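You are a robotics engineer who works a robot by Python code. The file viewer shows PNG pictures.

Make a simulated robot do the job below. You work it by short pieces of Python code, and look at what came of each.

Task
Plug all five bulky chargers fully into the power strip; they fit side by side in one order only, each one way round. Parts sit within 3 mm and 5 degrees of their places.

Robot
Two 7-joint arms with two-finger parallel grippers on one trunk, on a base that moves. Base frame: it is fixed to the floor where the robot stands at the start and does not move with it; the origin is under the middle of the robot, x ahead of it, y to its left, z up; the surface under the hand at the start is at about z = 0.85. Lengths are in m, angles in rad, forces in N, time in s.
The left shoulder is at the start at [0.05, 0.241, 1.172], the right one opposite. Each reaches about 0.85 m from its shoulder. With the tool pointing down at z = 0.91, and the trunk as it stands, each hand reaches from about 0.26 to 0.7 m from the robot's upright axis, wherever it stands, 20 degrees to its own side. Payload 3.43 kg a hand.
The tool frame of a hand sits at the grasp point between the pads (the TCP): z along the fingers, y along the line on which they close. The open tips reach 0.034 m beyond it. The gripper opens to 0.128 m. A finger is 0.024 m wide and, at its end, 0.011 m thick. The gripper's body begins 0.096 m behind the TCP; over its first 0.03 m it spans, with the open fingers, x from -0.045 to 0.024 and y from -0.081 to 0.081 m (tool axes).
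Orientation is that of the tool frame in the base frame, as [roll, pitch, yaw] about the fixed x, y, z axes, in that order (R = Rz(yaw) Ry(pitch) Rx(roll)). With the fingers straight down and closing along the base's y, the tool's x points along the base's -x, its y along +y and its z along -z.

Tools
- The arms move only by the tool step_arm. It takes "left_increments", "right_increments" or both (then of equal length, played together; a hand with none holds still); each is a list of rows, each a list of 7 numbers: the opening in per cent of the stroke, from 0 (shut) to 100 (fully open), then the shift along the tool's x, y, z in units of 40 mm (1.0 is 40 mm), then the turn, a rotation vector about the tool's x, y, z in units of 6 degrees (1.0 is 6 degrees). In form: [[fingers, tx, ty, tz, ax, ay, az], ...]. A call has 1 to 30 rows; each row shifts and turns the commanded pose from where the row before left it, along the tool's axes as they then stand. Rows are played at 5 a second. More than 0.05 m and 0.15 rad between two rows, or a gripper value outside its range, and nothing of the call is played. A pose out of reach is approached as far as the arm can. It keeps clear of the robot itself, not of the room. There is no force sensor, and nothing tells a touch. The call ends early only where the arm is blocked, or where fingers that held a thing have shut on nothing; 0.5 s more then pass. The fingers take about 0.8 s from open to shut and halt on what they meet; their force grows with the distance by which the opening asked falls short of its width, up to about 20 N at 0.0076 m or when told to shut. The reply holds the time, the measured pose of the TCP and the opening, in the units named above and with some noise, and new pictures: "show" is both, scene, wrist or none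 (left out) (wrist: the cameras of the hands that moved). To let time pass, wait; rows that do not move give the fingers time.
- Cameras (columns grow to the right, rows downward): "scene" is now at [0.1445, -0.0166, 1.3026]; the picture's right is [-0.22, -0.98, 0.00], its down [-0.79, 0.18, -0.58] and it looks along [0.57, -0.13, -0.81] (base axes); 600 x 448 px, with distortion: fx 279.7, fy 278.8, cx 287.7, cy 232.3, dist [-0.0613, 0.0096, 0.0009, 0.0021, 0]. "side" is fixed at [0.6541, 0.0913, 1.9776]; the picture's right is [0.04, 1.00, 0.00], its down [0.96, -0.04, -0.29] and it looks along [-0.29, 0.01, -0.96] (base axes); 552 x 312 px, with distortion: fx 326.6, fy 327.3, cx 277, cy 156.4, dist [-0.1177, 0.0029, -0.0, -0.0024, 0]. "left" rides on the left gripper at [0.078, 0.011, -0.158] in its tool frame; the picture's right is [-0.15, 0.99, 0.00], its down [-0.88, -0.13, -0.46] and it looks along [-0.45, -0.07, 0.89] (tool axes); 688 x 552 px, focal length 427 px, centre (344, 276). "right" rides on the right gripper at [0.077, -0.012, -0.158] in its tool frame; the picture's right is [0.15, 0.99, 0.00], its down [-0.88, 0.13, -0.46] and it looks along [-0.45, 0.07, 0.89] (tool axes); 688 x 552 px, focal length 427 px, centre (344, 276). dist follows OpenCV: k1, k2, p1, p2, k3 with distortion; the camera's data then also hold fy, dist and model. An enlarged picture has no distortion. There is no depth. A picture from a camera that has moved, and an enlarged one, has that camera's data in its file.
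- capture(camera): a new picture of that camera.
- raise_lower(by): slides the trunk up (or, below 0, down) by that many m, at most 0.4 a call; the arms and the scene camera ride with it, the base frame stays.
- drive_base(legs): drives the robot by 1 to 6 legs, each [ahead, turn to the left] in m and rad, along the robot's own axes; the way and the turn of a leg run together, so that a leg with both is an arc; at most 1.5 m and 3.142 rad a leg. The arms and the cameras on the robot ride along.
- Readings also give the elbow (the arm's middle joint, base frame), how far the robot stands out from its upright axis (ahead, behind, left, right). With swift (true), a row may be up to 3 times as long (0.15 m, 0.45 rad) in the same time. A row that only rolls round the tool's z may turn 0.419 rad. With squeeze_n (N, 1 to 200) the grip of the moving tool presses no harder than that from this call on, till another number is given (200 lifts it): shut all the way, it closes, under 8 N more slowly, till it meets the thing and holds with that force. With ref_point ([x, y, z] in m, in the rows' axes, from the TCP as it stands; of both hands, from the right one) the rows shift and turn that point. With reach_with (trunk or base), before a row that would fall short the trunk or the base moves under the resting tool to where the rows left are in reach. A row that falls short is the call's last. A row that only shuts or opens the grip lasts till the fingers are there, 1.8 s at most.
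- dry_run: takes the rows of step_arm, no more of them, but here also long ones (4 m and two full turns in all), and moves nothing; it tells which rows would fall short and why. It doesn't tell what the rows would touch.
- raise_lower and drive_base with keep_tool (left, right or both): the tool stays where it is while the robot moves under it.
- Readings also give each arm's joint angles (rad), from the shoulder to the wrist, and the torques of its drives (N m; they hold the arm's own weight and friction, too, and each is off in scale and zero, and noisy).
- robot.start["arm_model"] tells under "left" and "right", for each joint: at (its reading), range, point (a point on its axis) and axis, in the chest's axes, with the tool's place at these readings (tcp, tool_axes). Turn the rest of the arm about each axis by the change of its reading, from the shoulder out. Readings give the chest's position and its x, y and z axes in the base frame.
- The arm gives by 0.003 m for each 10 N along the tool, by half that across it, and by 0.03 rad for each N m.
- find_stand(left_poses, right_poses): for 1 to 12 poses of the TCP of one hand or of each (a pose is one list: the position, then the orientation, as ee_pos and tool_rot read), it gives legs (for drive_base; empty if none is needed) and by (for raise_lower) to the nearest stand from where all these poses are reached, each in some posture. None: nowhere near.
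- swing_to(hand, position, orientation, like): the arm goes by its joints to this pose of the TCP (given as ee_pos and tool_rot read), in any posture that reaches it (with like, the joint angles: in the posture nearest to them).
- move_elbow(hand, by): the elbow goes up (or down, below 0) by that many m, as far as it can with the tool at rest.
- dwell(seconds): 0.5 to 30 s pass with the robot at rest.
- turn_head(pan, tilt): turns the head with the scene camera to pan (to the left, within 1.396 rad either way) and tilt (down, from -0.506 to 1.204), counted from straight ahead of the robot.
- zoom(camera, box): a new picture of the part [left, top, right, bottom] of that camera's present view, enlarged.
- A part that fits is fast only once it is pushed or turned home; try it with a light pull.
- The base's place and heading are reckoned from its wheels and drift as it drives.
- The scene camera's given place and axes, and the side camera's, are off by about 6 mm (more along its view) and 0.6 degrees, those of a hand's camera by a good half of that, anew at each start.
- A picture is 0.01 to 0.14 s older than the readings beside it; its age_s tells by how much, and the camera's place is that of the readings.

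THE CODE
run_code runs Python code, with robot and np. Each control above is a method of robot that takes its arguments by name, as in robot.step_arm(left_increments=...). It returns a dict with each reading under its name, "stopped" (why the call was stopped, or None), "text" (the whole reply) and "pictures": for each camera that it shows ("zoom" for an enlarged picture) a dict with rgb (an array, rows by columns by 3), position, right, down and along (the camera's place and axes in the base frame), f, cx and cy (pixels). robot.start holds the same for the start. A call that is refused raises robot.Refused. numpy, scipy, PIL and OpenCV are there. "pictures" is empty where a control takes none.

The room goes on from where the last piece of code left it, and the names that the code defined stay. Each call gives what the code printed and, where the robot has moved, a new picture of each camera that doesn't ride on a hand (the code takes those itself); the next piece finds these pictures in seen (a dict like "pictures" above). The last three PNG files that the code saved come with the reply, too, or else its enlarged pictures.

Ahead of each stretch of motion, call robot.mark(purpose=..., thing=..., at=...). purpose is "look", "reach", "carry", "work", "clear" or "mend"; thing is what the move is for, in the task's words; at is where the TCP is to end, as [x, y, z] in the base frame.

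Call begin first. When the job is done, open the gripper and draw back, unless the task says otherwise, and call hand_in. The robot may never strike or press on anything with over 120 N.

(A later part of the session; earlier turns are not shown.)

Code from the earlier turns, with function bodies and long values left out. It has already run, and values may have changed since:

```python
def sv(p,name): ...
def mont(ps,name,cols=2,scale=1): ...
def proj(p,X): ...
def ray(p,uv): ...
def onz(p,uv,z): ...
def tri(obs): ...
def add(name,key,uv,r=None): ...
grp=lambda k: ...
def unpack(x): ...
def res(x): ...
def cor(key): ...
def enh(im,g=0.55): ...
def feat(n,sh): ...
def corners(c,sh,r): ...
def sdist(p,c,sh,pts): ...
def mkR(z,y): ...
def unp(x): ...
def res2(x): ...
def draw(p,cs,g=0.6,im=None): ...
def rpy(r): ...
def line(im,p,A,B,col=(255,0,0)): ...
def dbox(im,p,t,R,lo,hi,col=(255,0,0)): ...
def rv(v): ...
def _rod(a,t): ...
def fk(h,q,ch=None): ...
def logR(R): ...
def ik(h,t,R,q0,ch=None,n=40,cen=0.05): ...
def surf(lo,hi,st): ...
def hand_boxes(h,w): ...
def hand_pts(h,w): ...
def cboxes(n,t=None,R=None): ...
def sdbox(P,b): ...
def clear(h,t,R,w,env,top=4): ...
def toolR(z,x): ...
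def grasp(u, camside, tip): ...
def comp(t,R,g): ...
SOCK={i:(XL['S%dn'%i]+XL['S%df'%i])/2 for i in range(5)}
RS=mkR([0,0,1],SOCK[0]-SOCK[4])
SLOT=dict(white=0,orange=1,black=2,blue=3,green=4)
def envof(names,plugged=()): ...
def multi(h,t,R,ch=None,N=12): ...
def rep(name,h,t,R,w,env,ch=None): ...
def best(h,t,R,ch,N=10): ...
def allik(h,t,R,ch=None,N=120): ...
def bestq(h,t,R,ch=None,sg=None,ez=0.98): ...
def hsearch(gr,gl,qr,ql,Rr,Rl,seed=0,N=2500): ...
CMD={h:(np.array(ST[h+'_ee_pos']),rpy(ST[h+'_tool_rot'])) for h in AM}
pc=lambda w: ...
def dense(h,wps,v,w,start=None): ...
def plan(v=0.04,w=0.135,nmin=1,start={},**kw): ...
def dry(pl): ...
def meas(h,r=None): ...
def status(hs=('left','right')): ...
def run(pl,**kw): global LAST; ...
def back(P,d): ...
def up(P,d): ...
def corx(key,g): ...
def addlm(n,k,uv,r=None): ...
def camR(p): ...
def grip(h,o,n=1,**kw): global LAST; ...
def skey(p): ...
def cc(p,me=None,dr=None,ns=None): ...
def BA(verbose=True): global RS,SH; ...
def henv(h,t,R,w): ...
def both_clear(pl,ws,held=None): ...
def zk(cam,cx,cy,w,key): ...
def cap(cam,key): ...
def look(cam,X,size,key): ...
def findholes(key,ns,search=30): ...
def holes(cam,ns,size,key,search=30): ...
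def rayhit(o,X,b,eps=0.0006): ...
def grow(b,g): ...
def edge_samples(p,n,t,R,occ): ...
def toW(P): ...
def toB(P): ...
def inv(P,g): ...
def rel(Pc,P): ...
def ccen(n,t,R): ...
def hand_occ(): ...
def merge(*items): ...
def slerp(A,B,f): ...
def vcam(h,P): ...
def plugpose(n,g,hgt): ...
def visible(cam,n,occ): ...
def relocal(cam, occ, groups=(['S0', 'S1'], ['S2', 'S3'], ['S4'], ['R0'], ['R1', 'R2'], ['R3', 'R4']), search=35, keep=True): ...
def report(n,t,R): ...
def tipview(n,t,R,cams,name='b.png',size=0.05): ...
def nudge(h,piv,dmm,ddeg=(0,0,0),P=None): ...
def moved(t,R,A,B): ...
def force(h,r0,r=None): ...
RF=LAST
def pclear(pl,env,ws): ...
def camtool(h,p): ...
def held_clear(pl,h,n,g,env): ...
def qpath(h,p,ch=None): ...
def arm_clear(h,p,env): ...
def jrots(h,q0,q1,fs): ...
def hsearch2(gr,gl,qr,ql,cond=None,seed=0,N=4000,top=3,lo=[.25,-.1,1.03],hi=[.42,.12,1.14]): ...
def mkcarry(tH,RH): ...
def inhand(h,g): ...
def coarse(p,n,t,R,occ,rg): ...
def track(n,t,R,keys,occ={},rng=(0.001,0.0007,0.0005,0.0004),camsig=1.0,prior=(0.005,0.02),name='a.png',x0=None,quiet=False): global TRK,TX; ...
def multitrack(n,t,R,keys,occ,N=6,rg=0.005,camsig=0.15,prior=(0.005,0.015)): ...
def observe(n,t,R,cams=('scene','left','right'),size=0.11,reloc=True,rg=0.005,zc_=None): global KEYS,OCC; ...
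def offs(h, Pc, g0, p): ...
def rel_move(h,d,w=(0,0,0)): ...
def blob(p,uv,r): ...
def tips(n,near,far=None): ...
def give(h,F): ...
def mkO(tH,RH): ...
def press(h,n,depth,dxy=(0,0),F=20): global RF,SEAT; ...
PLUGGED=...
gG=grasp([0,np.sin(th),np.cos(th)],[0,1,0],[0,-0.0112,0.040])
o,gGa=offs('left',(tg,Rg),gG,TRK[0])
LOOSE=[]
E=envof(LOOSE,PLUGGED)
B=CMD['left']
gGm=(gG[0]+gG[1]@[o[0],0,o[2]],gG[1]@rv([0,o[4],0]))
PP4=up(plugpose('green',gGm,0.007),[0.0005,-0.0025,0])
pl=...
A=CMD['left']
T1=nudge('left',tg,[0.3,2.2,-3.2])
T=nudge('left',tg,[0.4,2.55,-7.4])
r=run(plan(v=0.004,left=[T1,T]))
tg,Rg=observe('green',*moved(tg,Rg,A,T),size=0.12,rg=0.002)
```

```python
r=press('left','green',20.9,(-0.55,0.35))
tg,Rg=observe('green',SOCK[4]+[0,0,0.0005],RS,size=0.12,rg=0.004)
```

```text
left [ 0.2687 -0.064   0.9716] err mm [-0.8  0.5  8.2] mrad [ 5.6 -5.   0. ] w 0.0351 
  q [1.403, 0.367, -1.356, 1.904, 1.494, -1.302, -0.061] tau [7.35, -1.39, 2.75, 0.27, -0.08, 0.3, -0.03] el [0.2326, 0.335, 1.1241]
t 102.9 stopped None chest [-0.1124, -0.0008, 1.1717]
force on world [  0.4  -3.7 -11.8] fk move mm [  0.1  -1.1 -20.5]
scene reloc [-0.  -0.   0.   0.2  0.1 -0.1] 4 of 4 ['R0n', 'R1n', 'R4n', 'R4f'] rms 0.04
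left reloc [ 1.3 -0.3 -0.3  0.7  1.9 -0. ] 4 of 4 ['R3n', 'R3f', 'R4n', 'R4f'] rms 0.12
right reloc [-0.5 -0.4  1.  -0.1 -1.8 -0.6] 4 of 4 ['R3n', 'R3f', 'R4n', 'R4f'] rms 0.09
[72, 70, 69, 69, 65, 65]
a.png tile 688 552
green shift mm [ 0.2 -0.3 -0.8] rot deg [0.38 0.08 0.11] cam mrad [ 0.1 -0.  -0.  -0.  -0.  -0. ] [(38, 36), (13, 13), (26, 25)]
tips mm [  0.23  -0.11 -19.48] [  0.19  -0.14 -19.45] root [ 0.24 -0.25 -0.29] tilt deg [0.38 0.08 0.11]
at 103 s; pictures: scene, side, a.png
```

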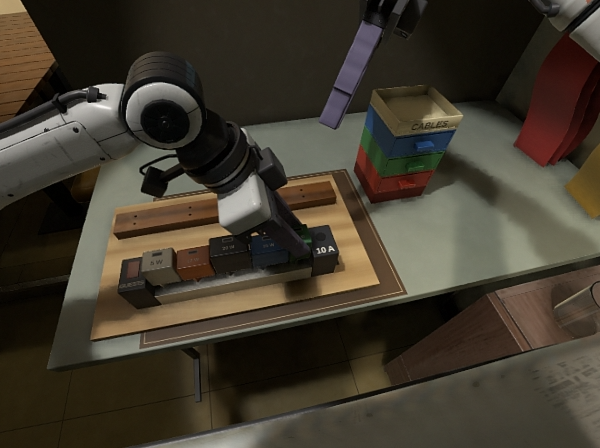

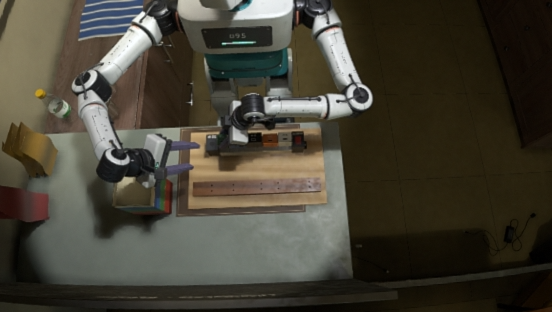

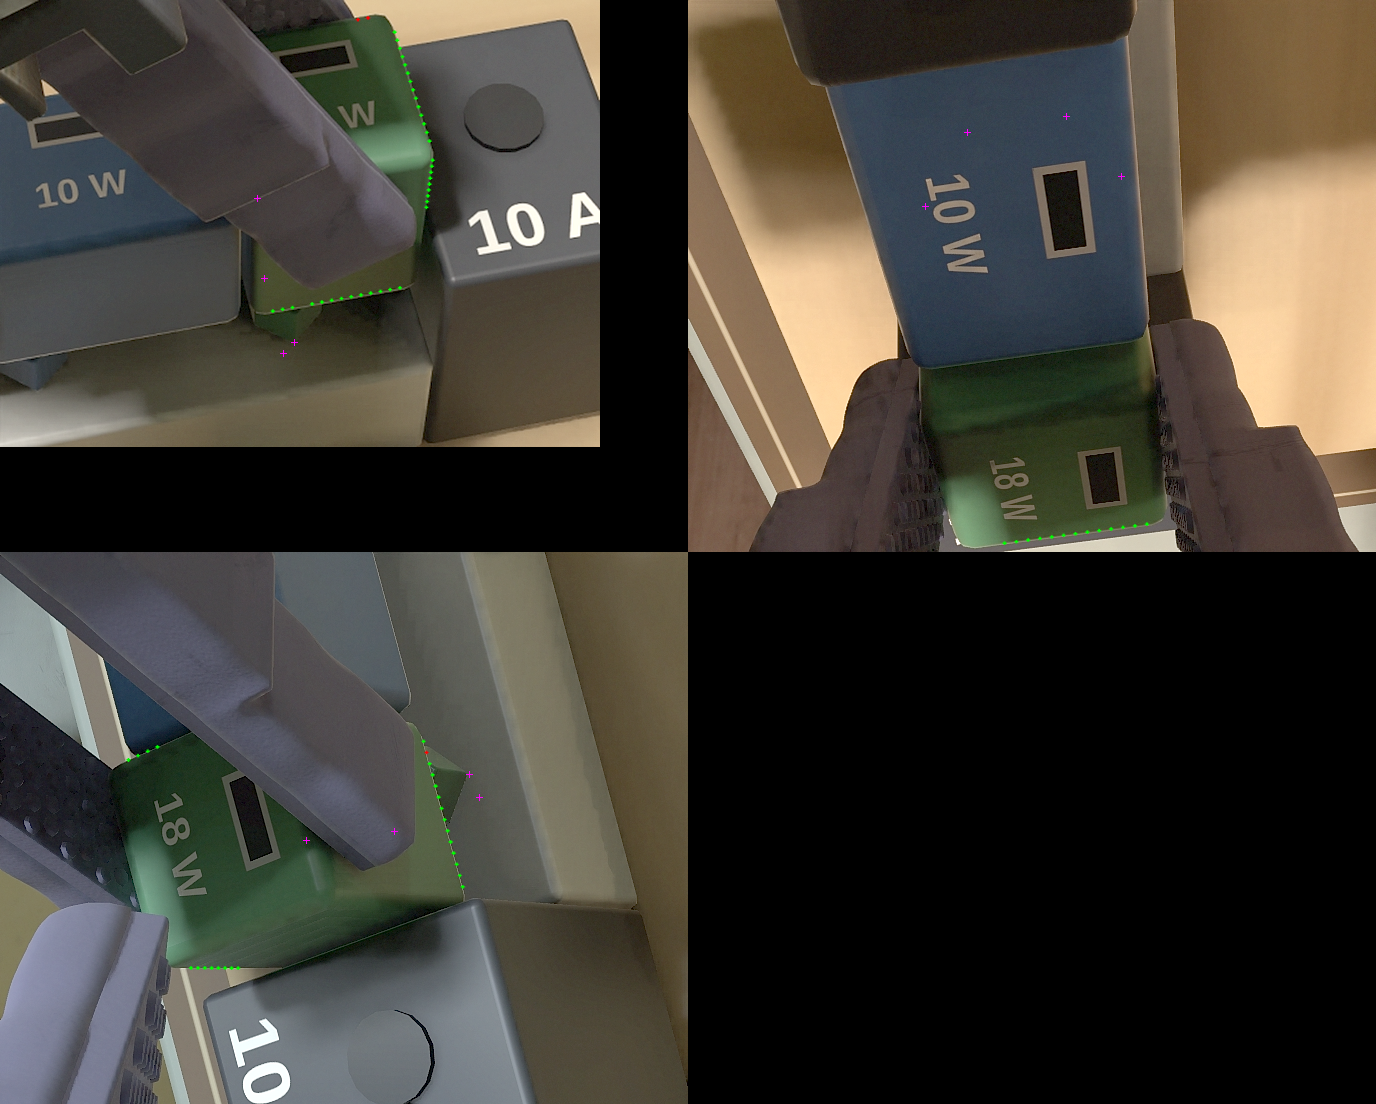

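```python
z0=tg[2]
r=run(plan(v=0.006,left=[up(SEAT,give('left',4)-[0,0,0.0001])])); force('left',RF)
tg,Rg=observe('green',tg,Rg,size=0.12,rg=0.003)
if tg[2]-z0<0.0007:
    B=CMD['left']; F=up(back(B,0.10),[0.02,0.05,0.0])
    robot.mark(purpose='clear',thing='green charger',at=[float(x) for x in F[0]])
    r=grip('left',pc(0.06)); PLUGGED=['blue','black','orange','white','green']
    pl=plan(v=0.03,left=[back(B,0.045),F]); pclear(pl,envof([],PLUGGED),dict(left=.06)); r=run(pl)
    for n in ['white','orange','black','blue','green']:
        observe(n,SOCK[SLOT[n]],RS,cams=('scene','right') if n in('black','blue','green') else ('scene','side'),size=0.13,rg=0.004,zc_=0.025)
    mont([enh(look('scene',SOCK[1]+[0,0.02,.02],0.2,'_a')['rgb']),enh(look('scene',SOCK[3]+[0,-0.02,.02],0.2,'_b')['rgb']),enh(look('right',SOCK[3]+[0,0,.02],0.28,'_c')['rgb']),enh(look('side',SOCK[2]+[0,0,.02],0.38,'_d')['rgb'])],'a.png')
```

```text
left [ 0.2688 -0.0639  0.9716] err mm [-0.7 -0.8  1.8] mrad [ 5.6 -5.  -1. ] w 0.0351 
  q [1.403, 0.37, -1.354, 1.906, 1.496, -1.302, -0.061] tau [11.47, -0.14, 6.61, 1.26, 0.1, 0.45, 0.09] el [0.2305, 0.3324, 1.1267]
t 103.7 stopped None chest [-0.1119, -0.0012, 1.1715]
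force on world [-1.2  2.8  1. ] fk move mm [  0.5  -0.8 -19.9]
scene reloc [ 0.  -0.  -0.   0.1  0.   0.1] 4 of 4 ['R0n', 'R1n', 'R4n', 'R4f'] rms 0.02
left reloc [ 1.3 -0.4 -0.3  0.5  2.  -0.3] 4 of 4 ['R3n', 'R3f', 'R4n', 'R4f'] rms 0.12
right reloc [-0.8  0.5  0.  -1.  -1.8 -0.1] 4 of 4 ['R3n', 'R3f', 'R4n', 'R4f'] rms 0.06
[69, 69, 68, 68, 68, 62]
a.png tile 688 552
green shift mm [-0.4  0.2 -0.1] rot deg [ 0.18  0.25 -0.16] cam mrad [ 0.   0.1  0.   0.1  0.1 -0.1] [(39, 38), (11, 11), (26, 26)]
tips mm [ -0.21   0.12 -19.57] [ -0.25   0.14 -19.46] root [-0.12 -0.06 -0.34] tilt deg [ 0.56  0.33 -0.05]
left [ 0.2688 -0.0639  0.9716] err mm [-0.7 -0.8  1.8] mrad [ 5.6 -5.  -1. ] w 0.0603 
  q [1.401, 0.37, -1.354, 1.906, 1.494, -1.302, -0.061] tau [11.7, -0.76, 6.79, 0.91, 0.0, 0.46, 0.0] el [0.2305, 0.3324, 1.1267]
t 104.7 stopped None chest [-0.1123, -0.0008, 1.1705]
left [(11.9, 'tip-', 'blue', 0), (12.5, 'tip-', 'green', 1), (31.1, 'tip-', 'green', 2), (41.6, 'tip-', 'black', 3)]
left [0.2876 0.0321 1.0626] err mm [-1.8 -0.3  3.7] mrad [ 2.6 -5.  -2. ] w 0.0603 
  q [1.503, 0.618, -1.166, 1.943, 1.758, -1.475, -0.229] tau [11.1, 0.35, 5.96, -0.5, 0.09, 0.33, -0.07] el [0.1978, 0.406, 1.1646]
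t 106.6 stopped None chest [-0.1119, -0.0005, 1.1762]
scene reloc [-0.1  0.1 -0.   0.   0.  -0.3] 6 of 6 ['R0n', 'R0f', 'R3n', 'R3f', 'R4n', 'R4f'] rms 0.04
side reloc [ 0.1 -0.  -0.1  0.1 -0.1 -0.3] 10 of 10 ['R0n', 'R0f', 'R1n', 'R1f', 'R2n', 'R2f', 'R3n', 'R3f', 'R4n', 'R4f'] rms 0.17
[132, 132, 132, 132, 132, 116]
a.png tile 600 447
white shift mm [ 0.4  0.1 -0.6] rot deg [-0.17 -0.57 -0.11] cam mrad [-0.  0. -0. -0.] [(75, 74), (67, 67)]
tips mm [  0.62  -0.01 -19.66] [  0.58  -0.   -19.83] root [ 0.41  0.05 -0.57] tilt deg [-0.17 -0.57 -0.11]
scene reloc [-0.1  0.1 -0.   0.   0.1 -0.2] 6 of 6 ['R0n', 'R0f', 'R3n', 'R3f', 'R4n', 'R4f'] rms 0.05
side reloc [ 0.1 -0.  -0.   0.1 -0.  -0.3] 10 of 10 ['R0n', 'R0f', 'R1n', 'R1f', 'R2n', 'R2f', 'R3n', 'R3f', 'R4n', 'R4f'] rms 0.16
[64, 64, 64, 64, 64, 43]
a.png tile 600 447
orange shift mm [ 0.4 -0.  -0.4] rot deg [-0.02  0.26  0.  ] cam mrad [0. 0. 0. 0.] [(44, 44), (21, 21)]
tips mm [  0.32  -0.01 -19.64] [  0.27  -0.02 -19.52] root [ 0.38 -0.01 -0.41] tilt deg [-0.02  0.26  0.  ]
scene reloc [-0.1  0.  -0.  -0.   0.  -0.3] 6 of 6 ['R0n', 'R0f', 'R3n', 'R3f', 'R4n', 'R4f'] rms 0.04
right reloc [-0.8  0.4  0.1 -0.8 -1.9 -0.2] 4 of 4 ['R3n', 'R3f', 'R4n', 'R4f'] rms 0.04
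[151, 151, 151, 151, 148, 73]
a.png tile 688 552
black shift mm [-0.  -0.6  0.2] rot deg [ 0.09  0.17 -0.01] cam mrad [-0.1  0.   0.1  0. ] [(72, 72), (87, 87)]
tips mm [ -0.06  -0.53 -19.  ] [ -0.11  -0.53 -18.92] root [-0.03 -0.56  0.21] tilt deg [ 0.09  0.17 -0.01]
scene reloc [-0.1  0.1 -0.   0.   0.1 -0.2] 6 of 6 ['R0n', 'R0f', 'R3n', 'R3f', 'R4n', 'R4f'] rms 0.04
right reloc [-0.8  0.4  0.  -0.8 -1.9 -0.2] 4 of 4 ['R3n', 'R3f', 'R4n', 'R4f'] rms 0.06
[155, 155, 155, 155, 152, 145]
a.png tile 688 552
blue shift mm [ 0.1  0.1 -0.1] rot deg [ 0.36  0.07 -0.07] cam mrad [ 0.   0.1  0.  -0. ] [(80, 80), (80, 80)]
tips mm [  0.1    0.21 -19.28] [  0.05   0.23 -19.23] root [ 0.1   0.1  -0.08] tilt deg [ 0.36  0.07 -0.07]
scene reloc [-0.1  0.  -0.  -0.   0.  -0.3] 6 of 6 ['R0n', 'R0f', 'R3n', 'R3f', 'R4n', 'R4f'] rms 0.03
right reloc [-0.8  0.4  0.  -0.8 -1.9 -0.2] 4 of 4 ['R3n', 'R3f', 'R4n', 'R4f'] rms 0.06
[104, 104, 104, 104, 93, 86]
a.png tile 688 552
green shift mm [ 0.2 -0.3 -0.5] rot deg [ 0.24  0.72 -0.01] cam mrad [-0. -0.  0. -0.] [(53, 52), (65, 64)]
tips mm [ -0.06  -0.24 -19.76] [ -0.1   -0.23 -19.52] root [ 0.16 -0.32 -0.47] tilt deg [ 0.24  0.72 -0.01]
a.png tile 688 552
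at 107 s; pictures: scene, side, a.png
```

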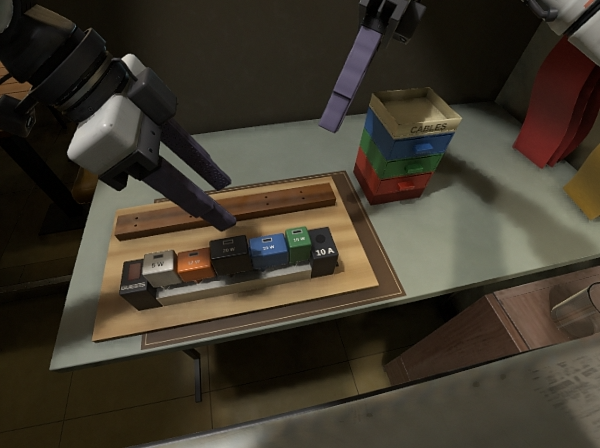

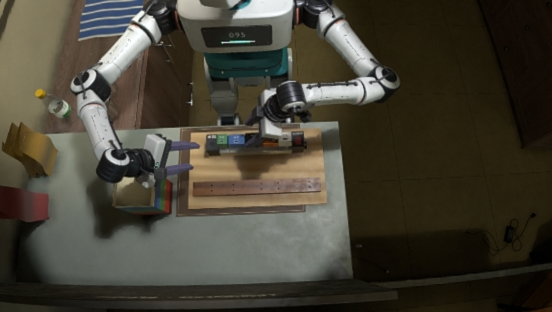

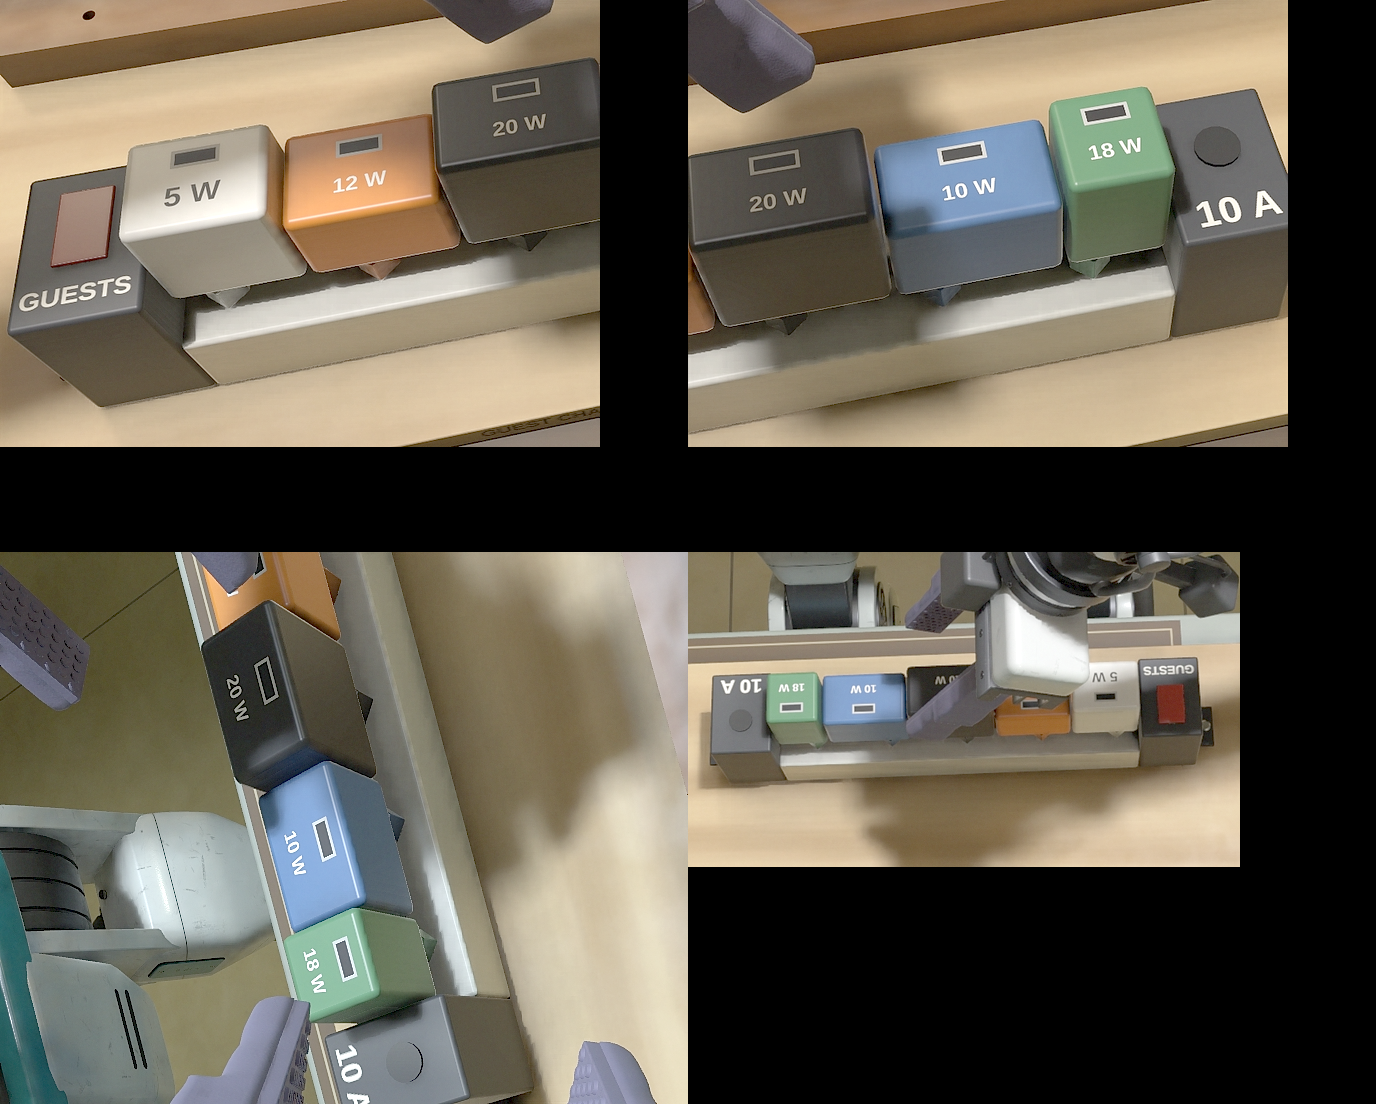

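Request:
hand_in()

```text
Handed in.
```

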